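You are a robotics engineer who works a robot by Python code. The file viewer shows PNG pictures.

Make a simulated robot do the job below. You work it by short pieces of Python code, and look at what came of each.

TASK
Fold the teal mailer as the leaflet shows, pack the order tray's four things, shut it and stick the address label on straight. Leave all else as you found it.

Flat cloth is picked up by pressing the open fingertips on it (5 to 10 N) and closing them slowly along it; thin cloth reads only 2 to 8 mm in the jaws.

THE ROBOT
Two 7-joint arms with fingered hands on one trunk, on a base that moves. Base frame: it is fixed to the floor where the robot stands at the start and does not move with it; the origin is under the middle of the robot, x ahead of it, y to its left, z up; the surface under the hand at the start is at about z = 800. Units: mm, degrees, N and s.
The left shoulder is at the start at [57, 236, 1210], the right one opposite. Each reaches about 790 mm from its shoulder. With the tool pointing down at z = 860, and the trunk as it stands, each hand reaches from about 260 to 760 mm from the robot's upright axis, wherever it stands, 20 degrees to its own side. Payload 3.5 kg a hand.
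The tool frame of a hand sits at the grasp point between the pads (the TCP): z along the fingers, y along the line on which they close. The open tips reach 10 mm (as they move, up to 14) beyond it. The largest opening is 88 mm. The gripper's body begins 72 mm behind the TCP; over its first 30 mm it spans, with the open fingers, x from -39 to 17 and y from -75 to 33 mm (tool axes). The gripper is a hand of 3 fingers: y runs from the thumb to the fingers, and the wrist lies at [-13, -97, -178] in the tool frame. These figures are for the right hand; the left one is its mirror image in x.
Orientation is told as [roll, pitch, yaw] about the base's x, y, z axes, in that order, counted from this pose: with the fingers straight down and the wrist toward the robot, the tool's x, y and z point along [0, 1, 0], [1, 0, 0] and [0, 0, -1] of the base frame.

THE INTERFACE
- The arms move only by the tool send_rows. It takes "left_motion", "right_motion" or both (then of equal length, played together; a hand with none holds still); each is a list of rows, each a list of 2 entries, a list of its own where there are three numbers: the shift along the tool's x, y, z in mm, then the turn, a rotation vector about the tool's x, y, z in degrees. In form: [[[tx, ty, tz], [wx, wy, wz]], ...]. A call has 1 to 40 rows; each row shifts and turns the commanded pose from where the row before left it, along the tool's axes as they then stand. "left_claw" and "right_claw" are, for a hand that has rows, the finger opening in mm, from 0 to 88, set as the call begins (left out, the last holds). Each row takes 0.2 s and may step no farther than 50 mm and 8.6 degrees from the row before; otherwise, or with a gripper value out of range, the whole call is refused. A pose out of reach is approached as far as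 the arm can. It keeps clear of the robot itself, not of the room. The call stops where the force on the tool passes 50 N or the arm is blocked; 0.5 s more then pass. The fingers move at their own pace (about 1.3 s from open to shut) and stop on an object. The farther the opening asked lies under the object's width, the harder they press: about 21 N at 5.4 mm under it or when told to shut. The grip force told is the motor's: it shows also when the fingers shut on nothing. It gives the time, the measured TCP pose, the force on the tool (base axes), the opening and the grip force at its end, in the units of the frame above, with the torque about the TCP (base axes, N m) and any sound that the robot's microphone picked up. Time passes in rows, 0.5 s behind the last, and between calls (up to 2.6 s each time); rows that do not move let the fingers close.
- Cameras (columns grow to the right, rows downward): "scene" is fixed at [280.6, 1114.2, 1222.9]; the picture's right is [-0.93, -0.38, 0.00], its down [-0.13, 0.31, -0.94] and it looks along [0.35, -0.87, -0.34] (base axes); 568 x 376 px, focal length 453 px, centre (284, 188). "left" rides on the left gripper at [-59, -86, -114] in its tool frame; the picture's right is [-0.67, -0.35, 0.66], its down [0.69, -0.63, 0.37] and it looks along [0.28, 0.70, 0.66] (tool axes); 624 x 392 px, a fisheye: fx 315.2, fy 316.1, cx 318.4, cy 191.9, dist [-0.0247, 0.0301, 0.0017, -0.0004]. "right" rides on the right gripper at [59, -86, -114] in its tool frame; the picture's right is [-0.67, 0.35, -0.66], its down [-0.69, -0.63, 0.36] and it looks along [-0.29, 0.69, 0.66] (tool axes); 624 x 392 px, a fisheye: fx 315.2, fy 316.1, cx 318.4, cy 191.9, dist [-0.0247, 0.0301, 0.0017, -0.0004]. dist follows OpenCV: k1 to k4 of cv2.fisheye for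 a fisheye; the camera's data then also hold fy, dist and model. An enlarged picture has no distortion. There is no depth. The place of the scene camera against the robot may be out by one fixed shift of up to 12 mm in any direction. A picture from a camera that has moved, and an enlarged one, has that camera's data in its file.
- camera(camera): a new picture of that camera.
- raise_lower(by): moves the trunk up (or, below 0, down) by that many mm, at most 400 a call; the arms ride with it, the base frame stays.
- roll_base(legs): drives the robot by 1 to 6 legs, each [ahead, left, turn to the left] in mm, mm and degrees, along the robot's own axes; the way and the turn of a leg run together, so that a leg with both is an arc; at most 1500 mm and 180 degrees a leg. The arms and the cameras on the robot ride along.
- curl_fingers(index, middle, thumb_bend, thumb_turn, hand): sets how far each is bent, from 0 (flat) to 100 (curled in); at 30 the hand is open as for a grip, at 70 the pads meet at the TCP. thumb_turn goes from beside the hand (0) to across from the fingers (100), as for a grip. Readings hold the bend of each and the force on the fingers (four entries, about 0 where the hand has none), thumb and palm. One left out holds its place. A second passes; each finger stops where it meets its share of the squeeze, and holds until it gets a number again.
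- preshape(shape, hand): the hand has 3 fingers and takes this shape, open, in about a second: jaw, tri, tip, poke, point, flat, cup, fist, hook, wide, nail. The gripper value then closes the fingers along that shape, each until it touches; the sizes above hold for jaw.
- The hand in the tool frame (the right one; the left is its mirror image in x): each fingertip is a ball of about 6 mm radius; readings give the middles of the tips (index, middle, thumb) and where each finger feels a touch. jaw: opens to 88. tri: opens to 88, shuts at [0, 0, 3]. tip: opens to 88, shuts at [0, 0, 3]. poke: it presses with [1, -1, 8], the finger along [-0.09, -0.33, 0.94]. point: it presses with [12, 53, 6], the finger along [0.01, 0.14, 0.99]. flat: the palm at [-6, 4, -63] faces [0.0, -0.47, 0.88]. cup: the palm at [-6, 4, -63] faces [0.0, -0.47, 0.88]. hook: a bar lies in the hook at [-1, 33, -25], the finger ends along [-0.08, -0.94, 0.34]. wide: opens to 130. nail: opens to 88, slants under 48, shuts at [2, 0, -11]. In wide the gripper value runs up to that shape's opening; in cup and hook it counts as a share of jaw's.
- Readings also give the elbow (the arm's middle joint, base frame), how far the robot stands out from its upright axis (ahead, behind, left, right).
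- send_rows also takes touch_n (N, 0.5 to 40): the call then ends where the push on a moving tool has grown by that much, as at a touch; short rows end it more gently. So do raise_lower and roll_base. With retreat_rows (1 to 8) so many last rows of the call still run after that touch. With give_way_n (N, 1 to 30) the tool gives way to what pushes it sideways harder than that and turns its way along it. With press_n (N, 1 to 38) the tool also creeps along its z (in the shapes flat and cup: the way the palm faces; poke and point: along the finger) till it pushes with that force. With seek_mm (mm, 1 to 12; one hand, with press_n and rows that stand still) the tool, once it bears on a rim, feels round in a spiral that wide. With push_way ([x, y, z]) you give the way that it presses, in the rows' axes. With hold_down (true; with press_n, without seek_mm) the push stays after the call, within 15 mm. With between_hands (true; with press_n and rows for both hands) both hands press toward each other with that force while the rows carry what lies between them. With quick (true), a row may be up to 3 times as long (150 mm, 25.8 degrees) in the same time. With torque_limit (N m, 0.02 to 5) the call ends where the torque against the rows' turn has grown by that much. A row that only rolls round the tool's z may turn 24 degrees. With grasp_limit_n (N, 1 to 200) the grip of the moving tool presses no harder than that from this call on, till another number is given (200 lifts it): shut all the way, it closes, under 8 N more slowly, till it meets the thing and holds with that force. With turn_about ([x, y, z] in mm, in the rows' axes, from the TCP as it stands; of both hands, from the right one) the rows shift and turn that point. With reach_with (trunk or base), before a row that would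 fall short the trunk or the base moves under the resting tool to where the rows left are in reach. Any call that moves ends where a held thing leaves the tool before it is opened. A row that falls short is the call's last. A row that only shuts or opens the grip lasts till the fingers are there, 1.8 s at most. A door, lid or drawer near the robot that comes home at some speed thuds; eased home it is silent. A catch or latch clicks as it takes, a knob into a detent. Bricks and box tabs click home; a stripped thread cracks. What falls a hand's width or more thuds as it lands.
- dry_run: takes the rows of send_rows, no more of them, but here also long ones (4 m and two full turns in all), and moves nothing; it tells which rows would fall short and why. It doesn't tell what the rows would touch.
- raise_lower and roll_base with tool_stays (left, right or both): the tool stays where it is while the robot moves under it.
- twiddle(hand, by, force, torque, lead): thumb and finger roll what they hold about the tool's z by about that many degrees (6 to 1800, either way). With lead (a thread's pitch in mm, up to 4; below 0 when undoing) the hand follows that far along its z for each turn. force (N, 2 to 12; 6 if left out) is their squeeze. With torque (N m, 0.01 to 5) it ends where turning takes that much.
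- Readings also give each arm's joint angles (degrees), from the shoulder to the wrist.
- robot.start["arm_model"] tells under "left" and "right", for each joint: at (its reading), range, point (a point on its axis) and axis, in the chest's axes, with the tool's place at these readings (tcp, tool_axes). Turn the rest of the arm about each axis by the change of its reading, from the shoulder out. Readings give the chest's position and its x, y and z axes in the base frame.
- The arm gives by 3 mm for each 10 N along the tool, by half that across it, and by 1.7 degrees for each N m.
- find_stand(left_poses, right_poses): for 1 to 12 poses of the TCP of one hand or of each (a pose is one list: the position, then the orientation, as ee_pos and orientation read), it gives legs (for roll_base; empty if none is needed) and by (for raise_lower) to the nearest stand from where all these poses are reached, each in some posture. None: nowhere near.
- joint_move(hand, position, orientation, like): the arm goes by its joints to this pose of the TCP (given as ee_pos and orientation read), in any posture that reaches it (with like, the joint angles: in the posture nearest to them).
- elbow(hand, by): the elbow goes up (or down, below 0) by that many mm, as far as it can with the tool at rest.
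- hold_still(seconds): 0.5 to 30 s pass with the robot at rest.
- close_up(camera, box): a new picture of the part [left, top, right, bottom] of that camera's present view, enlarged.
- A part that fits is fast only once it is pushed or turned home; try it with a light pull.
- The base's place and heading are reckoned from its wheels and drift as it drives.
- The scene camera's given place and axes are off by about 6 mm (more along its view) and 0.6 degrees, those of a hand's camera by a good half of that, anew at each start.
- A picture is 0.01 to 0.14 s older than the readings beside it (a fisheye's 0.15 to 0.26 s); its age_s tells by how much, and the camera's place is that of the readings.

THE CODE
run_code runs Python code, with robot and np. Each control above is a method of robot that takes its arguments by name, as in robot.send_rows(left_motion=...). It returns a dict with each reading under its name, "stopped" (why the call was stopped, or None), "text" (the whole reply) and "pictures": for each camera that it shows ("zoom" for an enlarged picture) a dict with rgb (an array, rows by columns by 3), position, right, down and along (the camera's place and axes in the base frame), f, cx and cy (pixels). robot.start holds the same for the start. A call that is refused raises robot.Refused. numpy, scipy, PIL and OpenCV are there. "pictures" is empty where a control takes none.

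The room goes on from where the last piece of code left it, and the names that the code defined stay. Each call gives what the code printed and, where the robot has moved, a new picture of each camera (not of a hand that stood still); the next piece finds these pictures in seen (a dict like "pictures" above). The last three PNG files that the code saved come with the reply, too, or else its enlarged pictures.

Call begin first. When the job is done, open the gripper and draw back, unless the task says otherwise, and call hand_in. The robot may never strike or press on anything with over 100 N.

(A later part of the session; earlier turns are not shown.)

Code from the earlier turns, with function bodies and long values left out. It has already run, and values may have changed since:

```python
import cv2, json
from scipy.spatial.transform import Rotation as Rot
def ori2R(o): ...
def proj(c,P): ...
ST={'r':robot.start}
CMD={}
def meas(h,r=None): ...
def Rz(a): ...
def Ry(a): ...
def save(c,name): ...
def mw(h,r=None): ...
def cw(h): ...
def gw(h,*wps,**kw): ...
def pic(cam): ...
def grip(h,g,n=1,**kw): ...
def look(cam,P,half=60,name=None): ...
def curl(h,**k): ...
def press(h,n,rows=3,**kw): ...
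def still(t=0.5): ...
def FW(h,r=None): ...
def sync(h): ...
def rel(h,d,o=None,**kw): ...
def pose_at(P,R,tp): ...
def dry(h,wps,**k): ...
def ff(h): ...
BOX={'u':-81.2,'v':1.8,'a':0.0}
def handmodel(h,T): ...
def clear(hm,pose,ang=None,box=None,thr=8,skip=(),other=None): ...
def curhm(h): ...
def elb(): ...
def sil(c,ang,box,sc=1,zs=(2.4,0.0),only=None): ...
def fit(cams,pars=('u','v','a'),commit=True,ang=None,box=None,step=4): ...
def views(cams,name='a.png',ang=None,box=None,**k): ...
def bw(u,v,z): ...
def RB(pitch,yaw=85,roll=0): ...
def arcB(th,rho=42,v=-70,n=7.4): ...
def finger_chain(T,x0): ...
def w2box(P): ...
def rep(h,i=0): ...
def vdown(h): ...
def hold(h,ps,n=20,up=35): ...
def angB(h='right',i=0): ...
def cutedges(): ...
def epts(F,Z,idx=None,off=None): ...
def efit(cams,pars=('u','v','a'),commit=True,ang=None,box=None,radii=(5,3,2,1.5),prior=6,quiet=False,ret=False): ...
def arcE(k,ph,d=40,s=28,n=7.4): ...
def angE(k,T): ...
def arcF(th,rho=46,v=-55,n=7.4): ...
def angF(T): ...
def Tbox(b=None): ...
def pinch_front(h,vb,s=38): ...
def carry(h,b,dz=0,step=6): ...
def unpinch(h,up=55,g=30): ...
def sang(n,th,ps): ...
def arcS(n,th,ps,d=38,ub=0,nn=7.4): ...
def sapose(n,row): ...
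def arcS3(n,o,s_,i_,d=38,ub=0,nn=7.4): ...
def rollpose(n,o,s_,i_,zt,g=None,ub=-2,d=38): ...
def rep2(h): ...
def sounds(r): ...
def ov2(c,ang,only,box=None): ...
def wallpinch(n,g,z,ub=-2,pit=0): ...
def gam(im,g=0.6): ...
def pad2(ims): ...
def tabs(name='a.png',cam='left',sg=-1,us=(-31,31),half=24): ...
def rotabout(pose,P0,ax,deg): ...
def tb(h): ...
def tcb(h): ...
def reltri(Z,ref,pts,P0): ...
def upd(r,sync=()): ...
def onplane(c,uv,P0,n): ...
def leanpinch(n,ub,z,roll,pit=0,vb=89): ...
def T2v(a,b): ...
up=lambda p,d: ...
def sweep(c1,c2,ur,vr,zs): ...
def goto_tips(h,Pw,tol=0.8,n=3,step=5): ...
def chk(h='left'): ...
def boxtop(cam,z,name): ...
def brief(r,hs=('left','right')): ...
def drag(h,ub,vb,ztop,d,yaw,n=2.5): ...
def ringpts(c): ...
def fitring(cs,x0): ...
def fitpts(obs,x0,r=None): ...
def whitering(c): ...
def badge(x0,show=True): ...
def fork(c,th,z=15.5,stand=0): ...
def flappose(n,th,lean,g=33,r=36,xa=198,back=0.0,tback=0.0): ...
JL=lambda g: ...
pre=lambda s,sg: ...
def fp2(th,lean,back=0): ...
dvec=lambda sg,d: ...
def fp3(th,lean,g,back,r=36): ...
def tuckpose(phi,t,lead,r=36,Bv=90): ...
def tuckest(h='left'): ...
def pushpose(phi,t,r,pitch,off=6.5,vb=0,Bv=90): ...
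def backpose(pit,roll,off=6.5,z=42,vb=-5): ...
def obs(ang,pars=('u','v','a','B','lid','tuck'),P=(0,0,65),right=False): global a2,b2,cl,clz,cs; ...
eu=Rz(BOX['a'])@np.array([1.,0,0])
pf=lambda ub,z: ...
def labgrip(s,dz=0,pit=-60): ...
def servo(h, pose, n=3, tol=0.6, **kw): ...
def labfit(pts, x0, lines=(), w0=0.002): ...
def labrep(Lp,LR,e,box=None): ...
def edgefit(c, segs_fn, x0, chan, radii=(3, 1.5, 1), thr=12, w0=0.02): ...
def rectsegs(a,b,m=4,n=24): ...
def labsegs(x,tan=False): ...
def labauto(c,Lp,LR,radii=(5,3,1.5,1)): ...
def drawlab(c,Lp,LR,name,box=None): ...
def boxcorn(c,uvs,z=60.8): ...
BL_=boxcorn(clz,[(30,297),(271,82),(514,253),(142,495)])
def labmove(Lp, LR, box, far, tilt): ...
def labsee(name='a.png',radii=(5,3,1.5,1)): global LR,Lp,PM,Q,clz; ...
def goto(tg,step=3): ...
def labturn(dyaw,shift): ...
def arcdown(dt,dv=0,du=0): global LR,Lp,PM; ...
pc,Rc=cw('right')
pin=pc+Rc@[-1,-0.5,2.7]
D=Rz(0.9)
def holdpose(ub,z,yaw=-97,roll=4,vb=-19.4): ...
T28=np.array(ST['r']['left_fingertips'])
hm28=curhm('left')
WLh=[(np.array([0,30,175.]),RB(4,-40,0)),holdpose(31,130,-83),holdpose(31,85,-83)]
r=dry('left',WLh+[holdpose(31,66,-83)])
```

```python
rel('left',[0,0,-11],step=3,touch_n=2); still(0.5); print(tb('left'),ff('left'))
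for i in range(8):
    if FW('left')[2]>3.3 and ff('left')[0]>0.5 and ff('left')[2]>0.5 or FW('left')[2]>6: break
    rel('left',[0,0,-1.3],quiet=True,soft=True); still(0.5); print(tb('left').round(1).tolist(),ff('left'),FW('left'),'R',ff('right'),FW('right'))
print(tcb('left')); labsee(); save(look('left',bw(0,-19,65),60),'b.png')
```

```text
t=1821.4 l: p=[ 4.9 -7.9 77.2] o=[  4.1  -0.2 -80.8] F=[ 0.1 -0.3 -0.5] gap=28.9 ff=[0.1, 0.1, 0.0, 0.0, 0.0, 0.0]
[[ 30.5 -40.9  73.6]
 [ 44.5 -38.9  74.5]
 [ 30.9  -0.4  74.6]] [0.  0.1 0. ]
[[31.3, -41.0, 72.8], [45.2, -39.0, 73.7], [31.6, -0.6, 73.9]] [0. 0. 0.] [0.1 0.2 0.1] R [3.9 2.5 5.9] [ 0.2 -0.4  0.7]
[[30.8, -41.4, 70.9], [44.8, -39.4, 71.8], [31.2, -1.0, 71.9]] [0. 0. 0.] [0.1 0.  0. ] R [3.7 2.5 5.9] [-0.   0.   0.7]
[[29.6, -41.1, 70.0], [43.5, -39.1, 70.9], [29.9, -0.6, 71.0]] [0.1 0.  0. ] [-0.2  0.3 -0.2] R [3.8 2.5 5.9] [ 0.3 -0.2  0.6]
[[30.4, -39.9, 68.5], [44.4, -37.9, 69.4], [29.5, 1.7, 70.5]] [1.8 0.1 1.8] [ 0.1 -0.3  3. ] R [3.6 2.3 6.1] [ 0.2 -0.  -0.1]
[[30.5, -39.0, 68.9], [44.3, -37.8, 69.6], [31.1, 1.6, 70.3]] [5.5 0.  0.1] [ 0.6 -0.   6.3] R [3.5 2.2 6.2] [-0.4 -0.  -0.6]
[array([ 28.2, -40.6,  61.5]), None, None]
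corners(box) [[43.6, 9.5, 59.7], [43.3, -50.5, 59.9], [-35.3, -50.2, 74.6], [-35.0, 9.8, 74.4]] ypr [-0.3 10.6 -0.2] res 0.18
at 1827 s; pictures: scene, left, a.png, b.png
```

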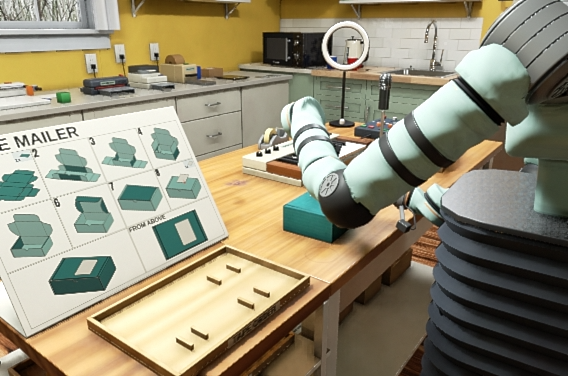

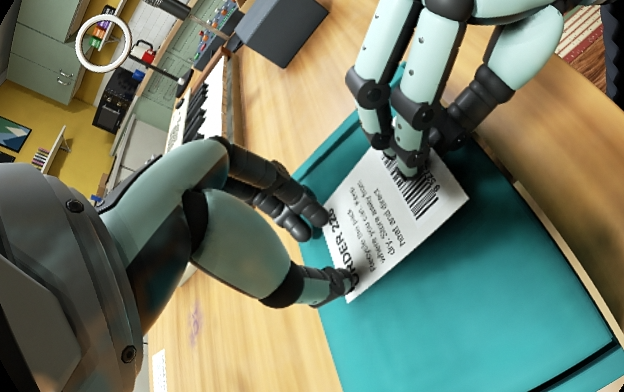

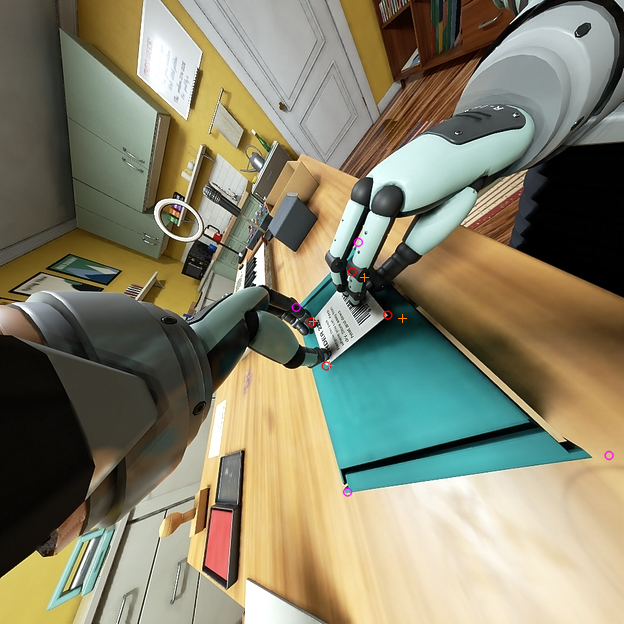

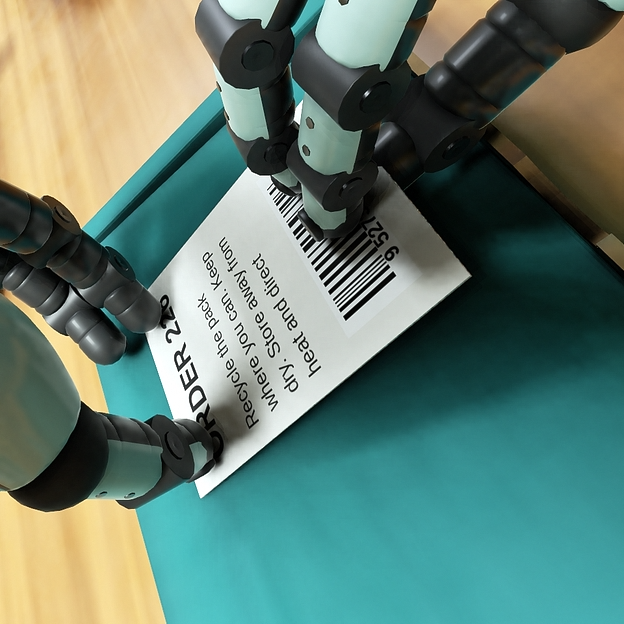

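```python
for i in range(4):
    pc,Rc=cw('left'); P_=pc+Rc@T28[0]; D=Rot.from_rotvec(eu*np.radians(-1.2)).as_matrix()
    gw('left',(P_+D@(pc-P_),D@Rc),astep=0.6,quiet=True,soft=True); still(0.5); print(tb('left').round(1).tolist(),ff('left'),FW('left'),'R',ff('right'))
    if ff('left')[2]>1.5: break
still(1); print(ff('left'),tcb('left')); save(look('left',bw(0,-19,65),60),'b.png')
```

```text
[[31.3, -39.9, 69.9], [45.7, -39.2, 71.2], [33.1, -0.6, 70.5]] [0.4 0.1 6.1] [-0.2  0.8  6.4] R [3.4 2.2 6.1]
[0.  0.  6.8] [None, None, array([29.1,  1.4, 62. ])]
at 1829 s; pictures: scene, b.png
```

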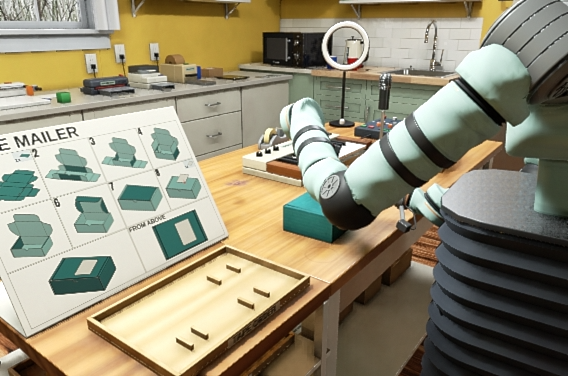

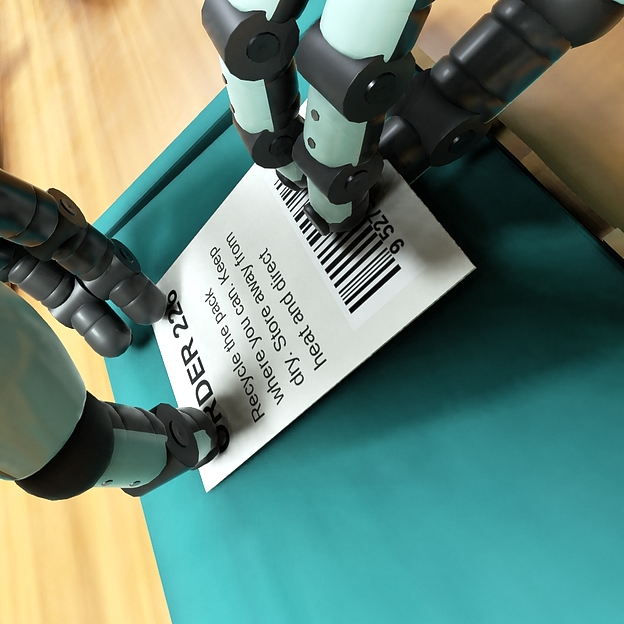

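```python
for i in range(5):
    f=ff('left')
    if min(f[0],f[2])>1.2: break
    s=(0.5 if i==0 else 0.3)*(1 if f[2]>f[0] else -1)
    pc,Rc=cw('left'); P_=pc+Rc@((T28[0]+T28[2])/2); D=Rot.from_rotvec(eu*np.radians(s)).as_matrix()
    gw('left',(P_+D@(pc-P_),D@Rc),astep=0.6,quiet=True,soft=True); still(1); print(s,tb('left').round(1).tolist(),ff('left'),FW('left'),'R',ff('right'))
print(tcb('left'),ST['r']['right_bend']); labsee(); save(look('left',bw(0,-19,65),60),'b.png')
```

```text
0.5 [[31.1, -41.2, 70.6], [45.1, -39.5, 71.5], [30.7, 0.6, 70.3]] [0.1 0.1 8.9] [ 1.3 -1.7  8.2] R [3.1 1.9 5.7]
0.3 [[31.4, -41.3, 70.6], [45.5, -39.6, 71.5], [31.1, 0.6, 70.3]] [0.  0.1 7.9] [ 1.1 -1.6  8.3] R [3.2 1.9 5.7]
0.3 [[31.4, -41.3, 70.3], [45.4, -39.6, 71.4], [30.6, 1.3, 69.0]] [2.7 0.  2.6] [ 1.6 -1.3  5.3] R [3.  2.2 5.5]
[array([ 28.4, -42.5,  62.7]), None, array([27.8,  4.1, 62.9])] [70.0, 70.0, 71.0, 100.0]
corners(box) [[41.2, 10.6, 61.1], [41.3, -49.4, 60.5], [-37.2, -49.6, 75.9], [-37.3, 10.4, 76.5]] ypr [ 0.2 11.1  0.6] res 0.18
at 1833 s; pictures: scene, a.png, b.png
```

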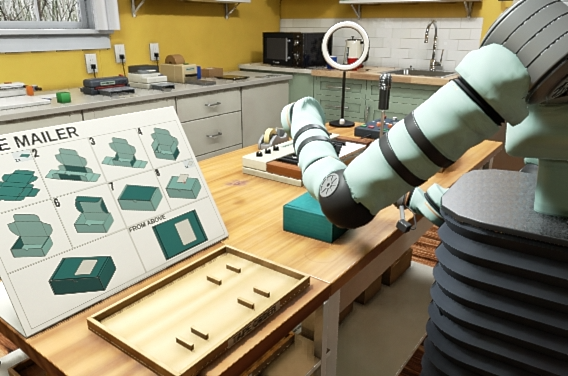

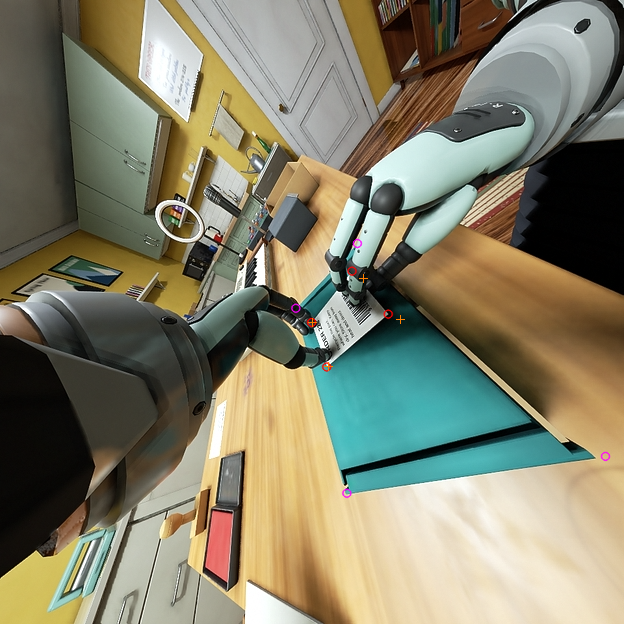

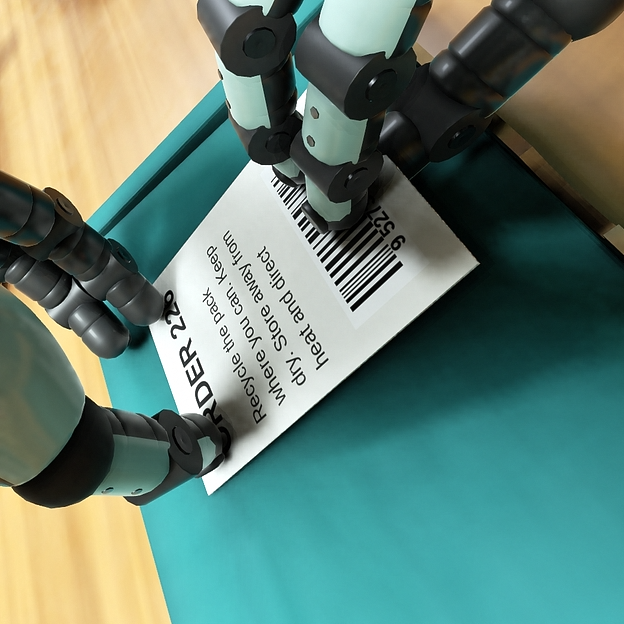

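```python
press('left',6,rows=4,hold_down=True,push_way=vdown('left'))
curl('right',index=55,middle=55,thumb_bend=68); still(0.5); sync('right'); print(tb('right'),ff('right'),'L',ff('left'))
save(look('left',bw(0,-19,65),60),'a.png')
for i in range(3):
    rel('right',-eu*5,step=1.7,soft=True,quiet=True); print(tb('right')[2].round(1),ff('right'),FW('right'),'L',ff('left'),FW('left'))
still(1); save(look('left',bw(0,-19,65),60),'b.png')
```

```text
t=1834.5 l: p=[ 5.2 -8.5 73.1] o=[  4.3  -0.5 -81.1] F=[ 1.1 -0.2  6. ] gap=29.1 ff=[4.0, 0.0, 0.1, 0.0, 2.0, 0.1] touch=[[0.5, -30.3, 62.1], None, [-0.7, 16.5, 62.0]]
right [[5.1, 10.0, 2.9], [-10.1, 10.1, 3.3], [1.5, -9.0, 3.8]] [67.0, 66.0, 69.0, 100.0] [0.0, 0.0, 0.1, 0.0, 0.6, 0.0]
[[-20.4 -16.4  89.5]
 [-21.  -33.   90.7]
 [-36.4 -24.   66.7]] [0.  0.  0.7] L [1.1 0.  4.9]
[-39.7 -24.3  69. ] [0.  0.  0.7] [-0.3 -0.8 -0.9] L [3.1 0.  3.3] [0.7 0.1 7.6]
[-46.  -24.4  66.5] [0.  0.  0.8] [ 0.2 -1.2 -0.2] L [4.2 0.1 1.8] [ 0.8 -0.   6.3]
[-50.5 -26.   65.5] [0.  0.1 1.2] [ 0.3 -0.2  1.1] L [2.7 0.  3.1] [-0.1  1.   5. ]
at 1842 s; pictures: scene, right, left, a.png, b.png
```

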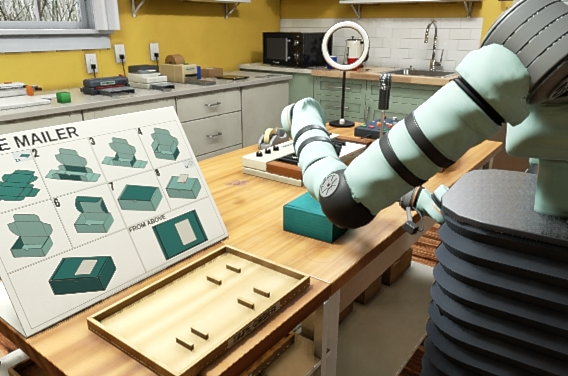

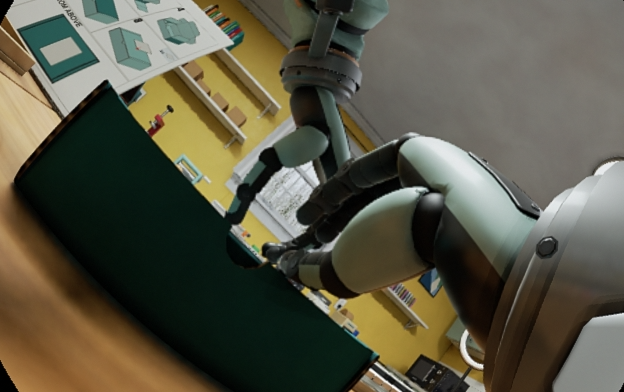

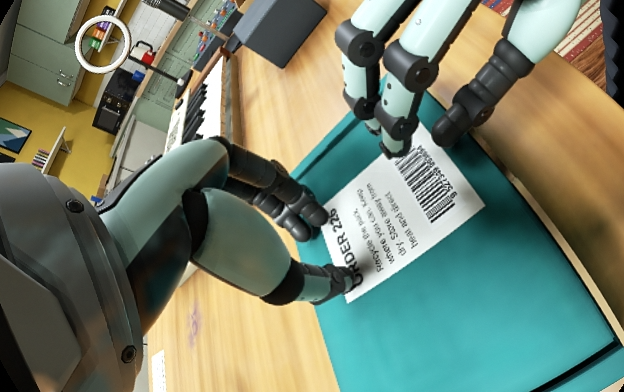

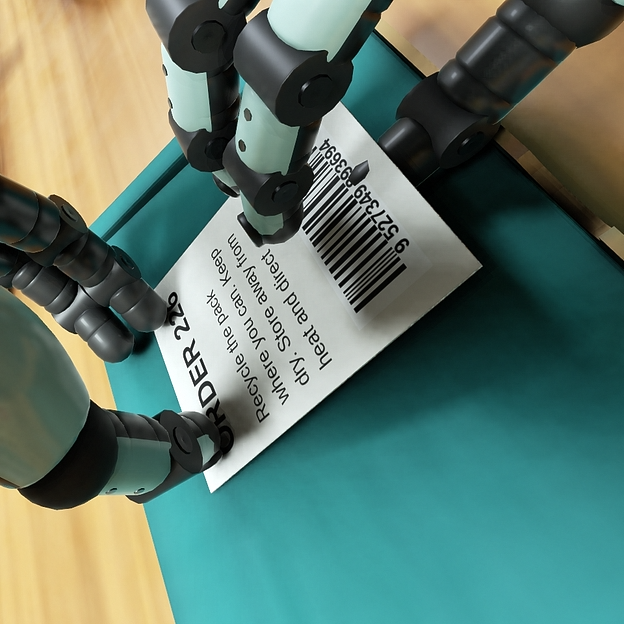

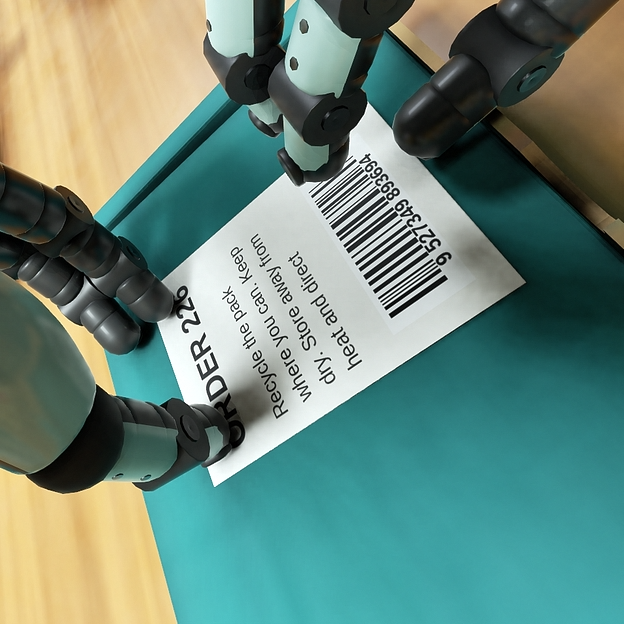

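```python
rel('right',[0,0,14],step=4,soft=True); print(ff('right'))
p,R=cw('right'); gw('right',(p+[-8,-10,25],R),(np.array([-85,-190,150.]),ori2R([0,-50,5])),step=15,astep=4,soft=True)
still(1); print('L',ff('left'),FW('left'))
sync('left'); rel('left',[0,0,10],step=2.5,soft=True); rel('left',[0,0,30],step=10,soft=True)
gw('left',(np.array([0,30,175.]),RB(4,-40,0)),(np.array([-20,40,190.]),RB(8,0)),step=20,astep=6); still(1)
clz=look('left',bw(0,-10,70),110)
Lp=bw(-2,-20,58.5); LR=Rz(2)@Ry(-2); Lp,LR,e=labauto(clz,Lp,LR); Q=labrep(Lp,LR,e,BL_); drawlab(clz,Lp,LR,'a.png',BL_); save(look('scene',bw(0,0,40),95),'c.png')
```

```text
t=1842.9 r: p=[-75.3 -16.1  88.5] o=[ -5.6 -60.    7.6] F=[-0.1  0.6 -0.4] gap=16.9 ff=[0.1, 0.1, 0.1, 0.0, 0.1, 0.1]
[0.1 0.1 0.1]
t=1846.2 r: p=[ -84.1 -191.5  148.6] o=[  0.4 -50.1   5. ] F=[0.8 0.4 0.8] gap=16.9 ff=[0.1, 0.0, 0.1, 0.0, 0.0, 0.0]
L [3.4 0.1 1.6] [0.3 0.3 5.6]
t=1848.9 l: p=[ 5.5 -8.1 78.1] o=[  4.2  -0.5 -81.1] F=[ 0.4 -0.7  0.7] gap=28.0 ff=[0.0, 0.0, 0.0, 0.1, 0.1, 0.0]
t=1849.8 l: p=[  6.6  -9.4 108. ] o=[  4.3  -0.5 -81.2] F=[-0.5  0.2  0.5] gap=28.0 ff=[0.0, 0.0, 0.1, 0.0, 0.0, 0.0]
t=1853.2 l: p=[-22.1  40.7 187.6] o=[-0.1  8.   2. ] F=[-0.7 -0.1 -1.1] gap=28.0 ff=[0.0, 0.1, 0.1, 0.0, 0.0, 0.0]
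corners(box) [[41.2, 11.6, 60.4], [41.2, -48.4, 60.5], [-38.7, -48.4, 57.7], [-38.8, 11.6, 57.6]] ypr [ 0.1 -2.  -0.1] res 0.07
at 1854 s; pictures: scene, right, left, a.png, c.png
```

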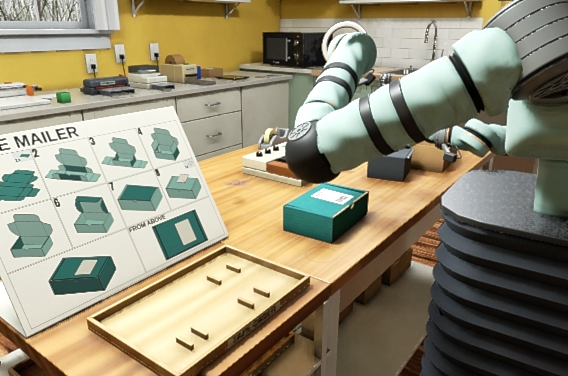

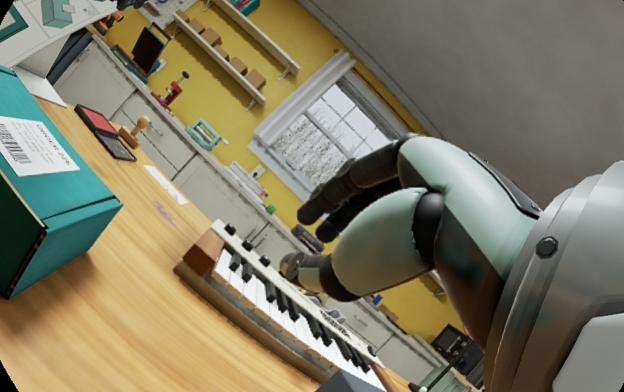

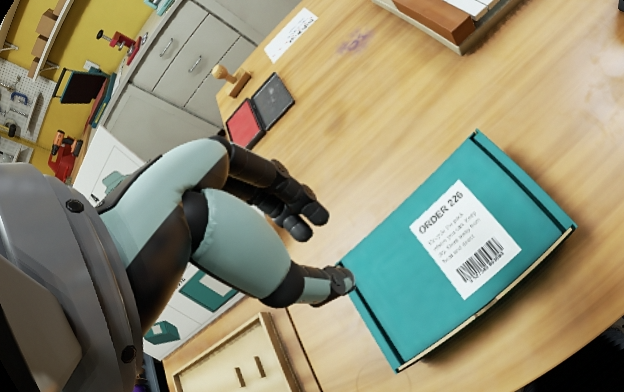

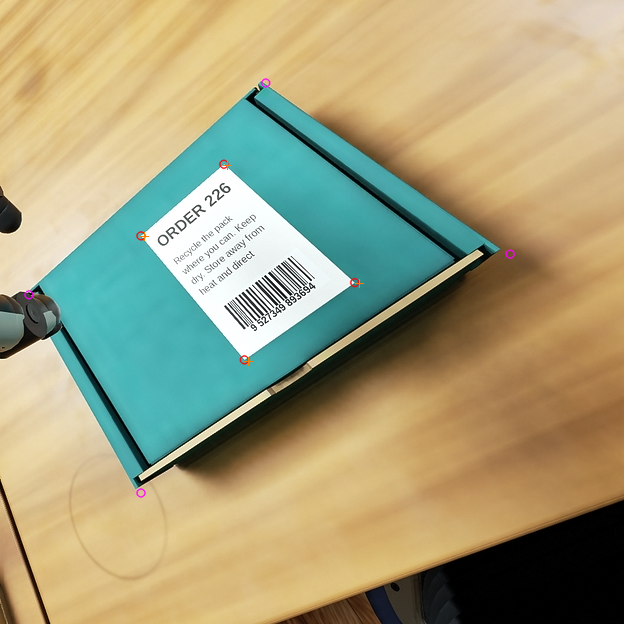

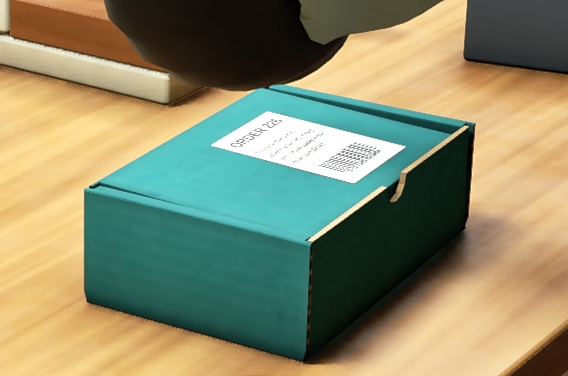

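```python
B2_=boxcorn(clz,[(27,293),(261.5,82),(502.5,251),(138,489)]); print(B2_); Q=labrep(Lp,LR,e,B2_); print('centre',Q.mean(0).round(1))
grip('left',0,6,grasp_limit_n=25); sync('left'); T0=np.array(ST['r']['left_fingertips']); print(T0); TM0=T0.mean(0)
zl=lambda ub: 60.1-(59.3-ub)*np.tan(np.radians(2))+0.4
def presspose(ub,vb,dz): return pose_at(bw(ub,vb,zl(ub)+7.6+dz),RB(0,0),TM0)
print(clear(curhm('left'),presspose(-28,-38,0),thr=8,other=(curhm('right'),mw('right'))))
def dab(ub,vb,n=9):
    gw('left',presspose(ub,vb,9),step=12,quiet=True,soft=True); gw('left',presspose(ub,vb,1.5),step=4,quiet=True,soft=True,touch_n=5)
    r=upd(robot.send_rows(left_motion=[[[0,0,0],[0,0,0]]]*8,press_n=n)); CMD['left']=meas('left')
    print((ub,vb),tb('left').mean(0).round(1),ff('left'),FW('left'))
    gw('left',presspose(ub,vb,9),step=5,quiet=True,soft=True)
gw('left',presspose(0,-19.5,40),step=20,quiet=True)
dab(0,-19.5)
save(look('left',bw(0,-19,60),70),'a.png')
```

```text
{'u': -29.05703952003436, 'v': 10.577398550454795, 'a': 1.9853987939683149}
corners(box) [[39.1, 11.0, 60.4], [39.1, -49.0, 60.5], [-40.9, -49.0, 57.7], [-40.9, 11.0, 57.6]] ypr [ 0.  -2.  -0.1] res 0.07
centre [ -0.9 -19.   59.1]
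[[-4.4 -1.6  2.4]
 [ 9.6  1.1  1.5]
 [ 0.8  6.4 -1.1]]
{'midtip-lid': 1.5, 'idxtip-lid': 0.7, 'thumbtip-lid': 3.9, 'mid-lid': 7.0}
(0, -19.5) [  0.7 -19.8  67.3] [0.  0.  0.1] [ 1.9 -0.4  8.1]
at 1863 s; pictures: scene, left, a.png
```

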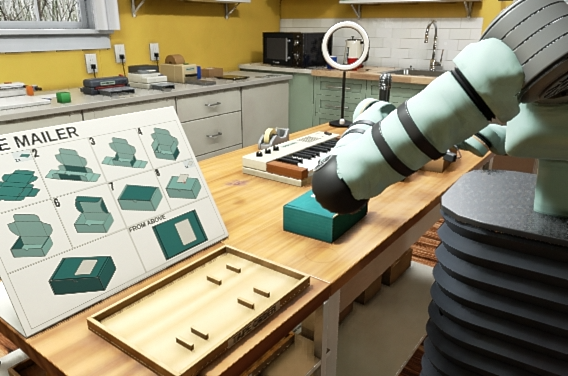

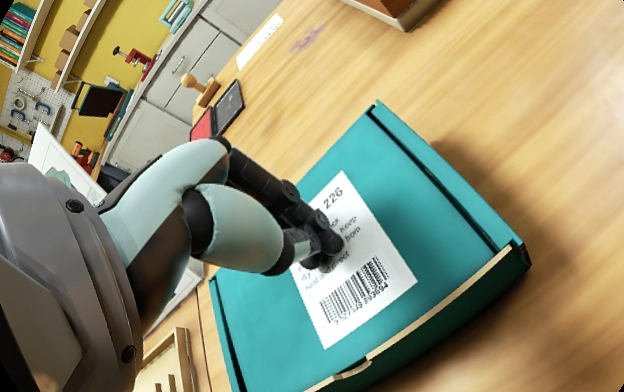

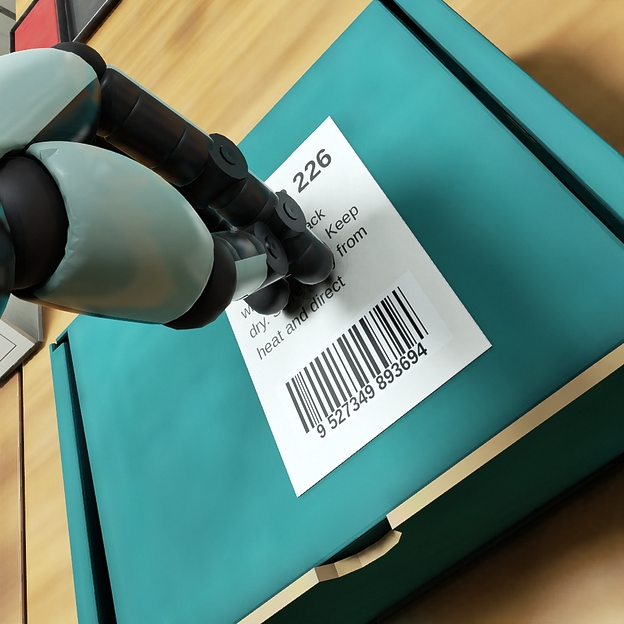

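```python
grip('left',8,4); sync('left'); T0=np.array(ST['r']['left_fingertips']); print(T0); TM0=T0.mean(0)
for ub,vb in [(0,-19),(0,0),(0,-38),(-26,-19),(-26,-38),(-26,0),(25,0),(25,-19),(25,-38)]:
    dab(ub,vb)
save(look('left',bw(0,-19,60),70),'a.png')
```

```text
[[ -4.3  10.2   4.3]
 [  9.    9.2   3.7]
 [ -0.1 -10.5   1.7]]
(0, -19) [  0.5 -17.7  66.6] [5.7 2.6 0. ] [1.3 0.7 7.9]
(0, 0) [ 1.4 -0.7 66.6] [8.4 0.  0.1] [1.2 1.1 8.2]
t=1876.6 STOP=stopped in row 2 (left hand): the force on the tool changed by as much as was asked; the commanded pose now li l: p=[-32.5 -29.4  69.5] o=[0.3 0.4 2.1] F=[ 0.1 -0.5  0.1] gap=7.9 ff=[0.1, 0.1, 0.1, 0.1, 0.1, 0.0]
(0, -38) [ -2.7 -38.3  66.1] [6.2 3.5 0. ] [ 1.6 -0.3  8.3]
t=1881.5 STOP=stopped in row 2 (left hand): the force on the tool changed by as much as was asked; the commanded pose now li l: p=[-56.2 -10.9  69. ] o=[0.4 0.4 2.1] F=[-0.   0.6  0.6] gap=9.0 ff=[0.0, 0.0, 0.1, 0.0, 0.0, 0.0]
(-26, -19) [-24.6 -19.4  66. ] [8.4 0.4 0. ] [1.2 0.7 8.6]
(-26, -38) [-26.  -37.9  65.8] [5.3 4.  0. ] [1.3 0.2 8.5]
t=1890.5 STOP=stopped in row 2 (left hand): the force on the tool changed by as much as was asked; the commanded pose now li l: p=[-56.2   8.5  67.1] o=[0.2 0.2 1.6] F=[ 0.7 -0.   0.2] gap=8.0 ff=[0.1, 0.0, 0.1, 0.1, 0.1, 0.0]
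(-26, 0) [-24.7   0.9  63.9] [9.7 0.  0. ] [0.9 1.2 8.5]
(25, 0) [22.9  1.  66.8] [8.7 0.  0. ] [1.5 0.  8.2]
(25, -19) [ 24.8 -20.1  66.8] [7.2 0.  1. ] [1.7 0.1 8.2]
t=1905.0 STOP=stopped in row 2 (left hand): the force on the tool changed by as much as was asked; the commanded pose now li l: p=[ -4.7 -28.8  71.1] o=[0.2 0.3 1.8] F=[0.1 0.  1.8] gap=8.6 ff=[1.9, 0.0, 0.0, 0.0, 0.0, 0.1] touch=[[5.0, -36.9, 61.0], None, None]
(25, -38) [ 25.3 -38.7  68.3] [9.4 0.  0.1] [ 0.9 -0.9  8.2]
at 1908 s; pictures: scene, left, a.png
```

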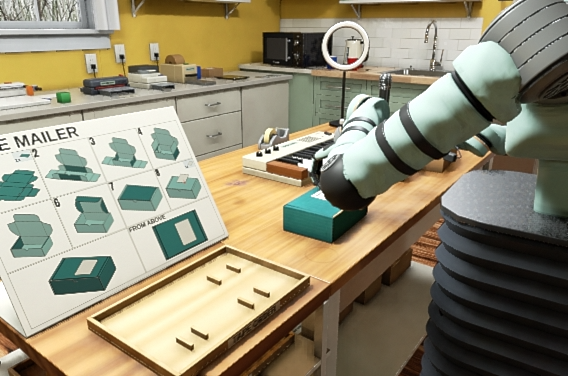

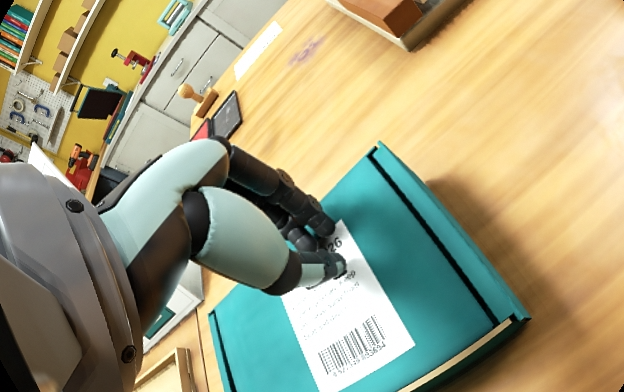

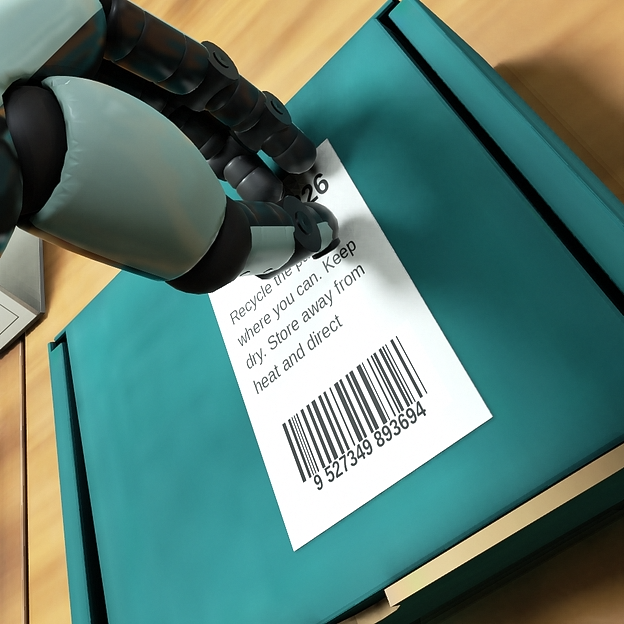

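```python
TM0=T0[0].copy(); TM0[2]-=1
for ub,vb in [(33,4),(10,4),(-14,4),(-34,4),(-34,-19),(-34,-43)]:
    dab(ub,vb)
def topcheck(name='a.png'):
    global clz,Lp,LR
    clz=look('left',bw(0,-10,70),110)
    Lp,LR,e=labauto(clz,bw(-1,-19.5,59),Rz(BOX['a'])@Ry(-2)); b=boxauto(clz); Q=labrep(Lp,LR,e,b); print('box',{k:round(v,2) for k,v in b.items()},'label centre',Q.mean(0).round(1)); drawlab(clz,Lp,LR,name,b); return b
_BS=rectsegs(60.0,93.6,m=12,n=30); _keep=~((_BS[1][:,0]<0))
def boxsegs(x,tan=False):
    P,N,T_=_BS; M=Rz(x[2]); P=P+[0,0,0]; P=P+np.where(N[:,:1]>0.5,[0,0,59.7],np.where(N[:,:1]<-0.5,[0,0,58.7],[0,0,60.8]))
    k=_keep
    if tan: return ((P+T_)@M.T+[x[0],x[1],0])[k]
    return (P@M.T+[x[0],x[1],0])[k],(N@M.T)[k]
def boxauto(c):
    im=c['rgb'].astype(np.float32); ch=(im[...,2]-im[...,0])
    x,n,e=edgefit(c,boxsegs,[BOX['u'],BOX['v'],BOX['a']],ch,radii=(6,3,1.5),thr=15); return {'u':x[0],'v':x[1],'a':x[2]}
gw('left',presspose(-34,-43,50),(np.array([-20,45,190.]),RB(8,0)),step=20,quiet=True); grip('left',60,5); still(0.5); b3=topcheck()
```

```text
t=1910.5 STOP=stopped in row 2 (left hand): the force on the tool changed by as much as was asked; the commanded pose now li l: p=[-6.7 21.1 69.1] o=[0.3 0.3 2.2] F=[0.2 0.  1.8] gap=8.2 ff=[1.9, 0.1, 0.1, 0.0, 0.0, 0.1] touch=[[4.1, 13.6, 59.6], None, None]
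(33, 4) [25.  10.8 66.7] [8.7 0.1 0.1] [1.1 1.7 7.8]
t=1915.3 STOP=stopped in row 2 (left hand): the force on the tool changed by as much as was asked; the commanded pose now li l: p=[-29.2  18.9  68.8] o=[-0.1  0.1  2.3] F=[0.1 1.2 2.4] gap=8.0 ff=[2.8, 0.1, 0.0, 0.0, 0.1, 0.1] touch=[[-19.6, 11.8, 59.1], None, None]
(10, 4) [ 3.8  9.5 66.4] [8.7 0.  0.3] [0.1 1.1 7.8]
t=1920.2 STOP=stopped in row 2 (left hand): the force on the tool changed by as much as was asked; the commanded pose now li l: p=[-53.5  18.2  68.8] o=[0.  0.8 1.7] F=[0.6 2.  1.7] gap=8.0 ff=[1.6, 0.0, 0.0, 0.1, 0.0, 0.0] touch=[[-42.1, 10.3, 58.4], None, None]
(-14, 4) [-20.5   9.8  64.7] [9.5 0.  0. ] [ 1.1 -1.3  7.6]
t=1925.0 STOP=stopped in row 2 (left hand): the force on the tool changed by as much as was asked; the commanded pose now li l: p=[-75.1  19.   70.3] o=[0.2 0.1 2.2] F=[-0.3  0.3  1.9] gap=8.1 ff=[0.1, 0.0, 0.1, 0.0, 1.6, 0.0] touch=[None, None, [-88.0, 18.4, 60.4]]
(-34, 4) [-42.6  10.8  65.3] [ 0.   0.  10.4] [-1.2  0.2  8.1]
t=1929.8 STOP=stopped in row 2 (left hand): the force on the tool changed by as much as was asked; the commanded pose now li l: p=[-72.1  -4.4  67.9] o=[0.2 0.  2.2] F=[ 0.1  0.1 -0.3] gap=10.1 ff=[0.0, 0.0, 0.0, 0.1, 0.0, 0.0]
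(-34, -19) [-41.4 -13.2  64.6] [8.1 2.1 0.1] [0.8 0.4 8.4]
t=1934.9 STOP=stopped in row 2 (left hand): the force on the tool changed by as much as was asked; the commanded pose now li l: p=[-69.1 -28.6  67.8] o=[0.2 0.1 1.7] F=[ 1.  -0.4  3. ] gap=9.6 ff=[2.1, 0.1, 0.1, 0.1, 0.0, 0.1] touch=[[-59.3, -36.2, 57.4], None, None]
(-34, -43) [-39.3 -36.3  64.2] [10.1  0.1  0.1] [1.6 1.1 7.6]
corners(box) [[37.7, 11.1, 60.8], [37.6, -48.9, 60.9], [-42.4, -48.7, 58.1], [-42.2, 11.3, 58.0]] ypr [-0.1 -2.  -0.1] res 0.04
box {'u': np.float64(-30.11), 'v': np.float64(10.45), 'a': np.float64(1.81)} label centre [ -2.3 -18.8  59.4]
at 1942 s; pictures: scene, left, a.png
```

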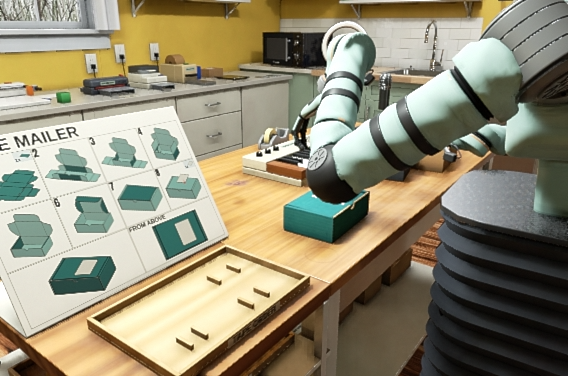

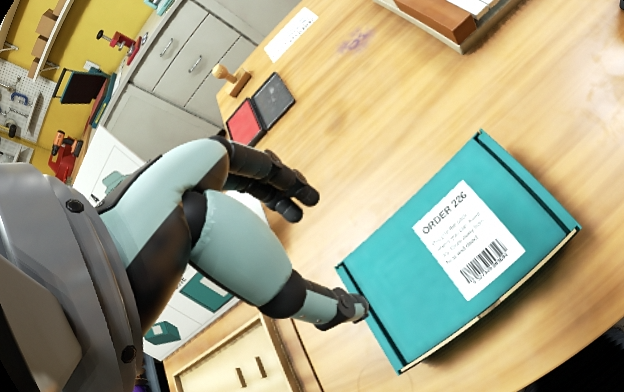

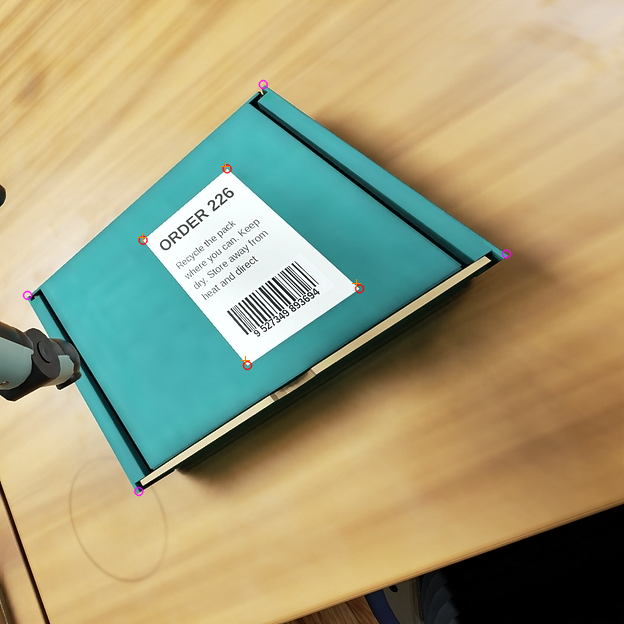

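```python
def orthobox(c,b,name,z=59.3,s=4):
    H,W=140*s,200*s; U=70-(np.arange(H)+.5)/s; V=100-(np.arange(W)+.5)/s; UU,VV=np.meshgrid(U,V,indexing='ij')
    P=np.stack([UU,VV,z+UU*np.tan(np.radians(2))],-1)@Rz(b['a']).T+[b['u'],b['v'],0]; uv=proj(c,P).astype(np.float32)-.5
    im=cv2.remap(c['rgb'],uv[...,0],uv[...,1],cv2.INTER_CUBIC); save(im,name); return im
def lidgaps(im,s=4):
    # along u through the label: far lid edge, label far edge, label near edge, lid front edge
    r=im[:,(100+10)*s:(100+30)*s].astype(float).mean(1); U=70-(np.arange(len(r))+.5)/s; g=np.gradient(r[:,0]); gg=np.gradient(r[:,1])
    pk=lambda G,a,b,sg:(lambda I:U[I][np.argmax(sg*G[I])])(np.where((U>a)&(U<b))[0])
    return dict(back=pk(g,52,68,-1),far=pk(g,34,46,1),near=pk(g,-46,-38,-1),wall=pk(g,-62,-50,1))
o1=orthobox(clz,b3,'b.png'); print(lidgaps(o1))
grip('left',8,5); sync('left'); T0=np.array(ST['r']['left_fingertips']); TM0=(T0[0]+T0[1])/2-[0,0,1]
gw('left',presspose(0,-19,30),step=20,quiet=True); gw('left',presspose(0,-19,2),step=5,quiet=True,soft=True,touch_n=4)
r=upd(robot.send_rows(left_motion=[[[0,0,0],[0,0,0]]]*5,press_n=3)); print(tb('left').mean(0).round(1),FW('left'))
r=upd(robot.send_rows(left_motion=[[[0,1,0],[0,0,0]]]*6+[[[0,0,0],[0,0,0]]]*2,press_n=3)); CMD['left']=meas('left'); print(tb('left').mean(0).round(1),FW('left'))
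rel('left',[0,0,25],step=5,quiet=True,soft=True); gw('left',(np.array([-20,45,190.]),RB(8,0)),step=20,quiet=True); grip('left',60,5); still(0.5); b4=topcheck()
o2=orthobox(clz,b4,'c.png'); print(lidgaps(o2))
```

```text
{'back': np.float64(59.375), 'far': np.float64(37.625), 'near': np.float64(-42.375), 'wall': np.float64(-56.875)}
[ -8.7 -17.8  66.9] [ 0.1 -0.6  2.1]
[ -3.9 -17.6  65.5] [-1.5 -0.1  4.1]
corners(box) [[38.2, 10.7, 59.7], [38.2, -49.3, 59.2], [-41.8, -49.3, 56.5], [-41.7, 10.7, 56.9]] ypr [-0.1 -2.   0.4] res 0.1
box {'u': np.float64(-30.69), 'v': np.float64(10.02), 'a': np.float64(1.79)} label centre [ -1.8 -19.3  58.1]
{'back': np.float64(59.125), 'far': np.float64(37.875), 'near': np.float64(-41.875), 'wall': np.float64(-56.375)}
at 1957 s; pictures: scene, left, b.png, a.png, c.png
```

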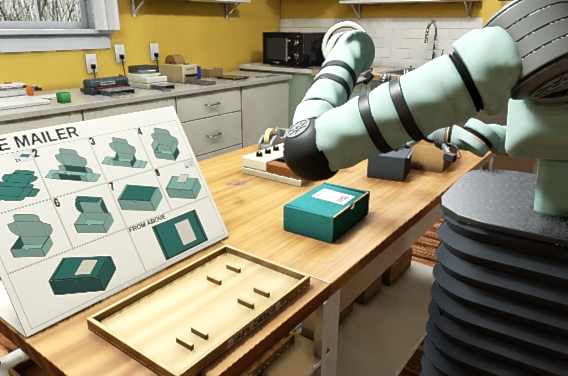

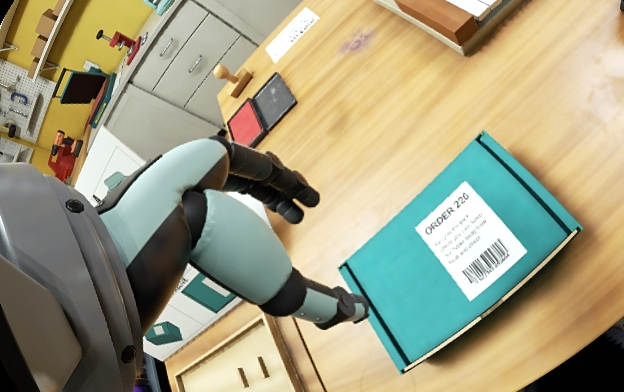

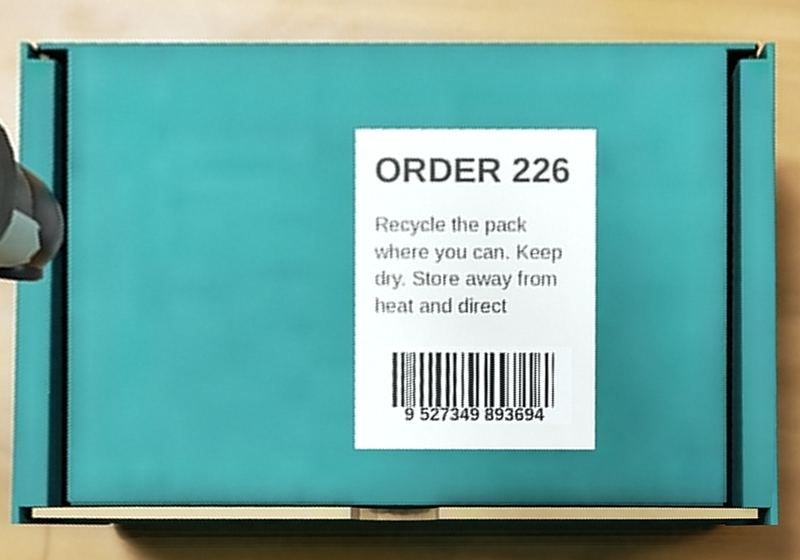

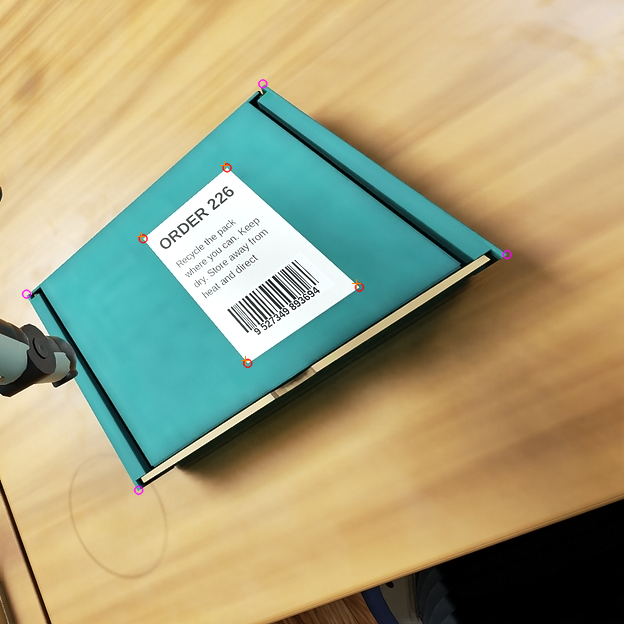

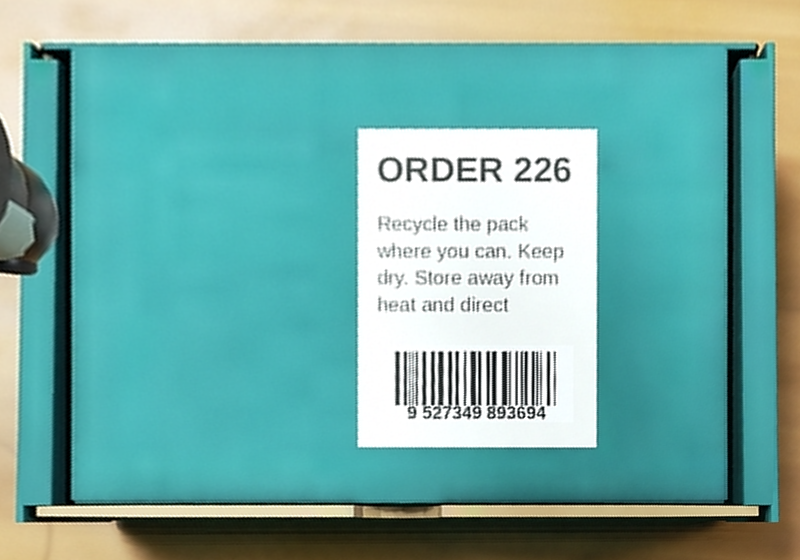

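```python
sync('left'); T0=np.array(ST['r']['left_fingertips']); FT=(T0[0]+T0[1])/2
pp=lambda dz: pose_at(bw(-14,-12,zl(-14)+6+dz),RB(-8,0),FT)
print(clear(curhm('left'),pp(0),thr=10,other=(curhm('right'),mw('right'))))
gw('left',pp(25),step=20,quiet=True); gw('left',pp(1.5),step=4,quiet=True,soft=True,touch_n=4)
r=upd(robot.send_rows(left_motion=[[[0,0,0],[0,0,0]]]*6,press_n=3,push_way=vdown('left'))); print(tb('left')[:2].mean(0).round(1),tcb('left'),FW('left'))
c_a=pic('left'); s_a=look('scene',bw(0,60,30),60)
d=(mw('left')[1].T@eu).tolist()
r=upd(robot.send_rows(left_motion=[[d,[0,0,0]]]*6+[[[0,0,0],[0,0,0]]]*2,press_n=3,push_way=vdown('left'))); CMD['left']=meas('left'); print(tb('left')[:2].mean(0).round(1),tcb('left'),FW('left'))
rel('left',[0,0,25],step=5,quiet=True,soft=True); gw('left',(np.array([-20,45,190.]),RB(8,0)),step=20,quiet=True); still(0.5); b5=topcheck()
o3=orthobox(clz,b5,'c.png'); print(lidgaps(o3))
```

```text
{'midtip-lid': 0.7, 'idxtip-lid': 0.0}
[-12.8 -13.4  64.1] [None, array([-11.6,  -7.7,  57.9]), None] [-0.7  0.2  2.8]
[ -8.5 -12.   65.3] [None, array([-7.6, -6.5, 58.5]), None] [-1.7 -0.4  3.8]
corners(box) [[38.4, 10.5, 59.0], [38.2, -49.5, 59.5], [-41.8, -49.2, 57.0], [-41.5, 10.8, 56.5]] ypr [-0.2 -1.8 -0.4] res 0.07
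box {'u': np.float64(-31.38), 'v': np.float64(9.5), 'a': np.float64(1.77)} label centre [ -1.7 -19.3  58. ]
{'back': np.float64(59.125), 'far': np.float64(37.875), 'near': np.float64(-41.625), 'wall': np.float64(-56.125)}
at 1969 s; pictures: scene, a.png, c.png
```

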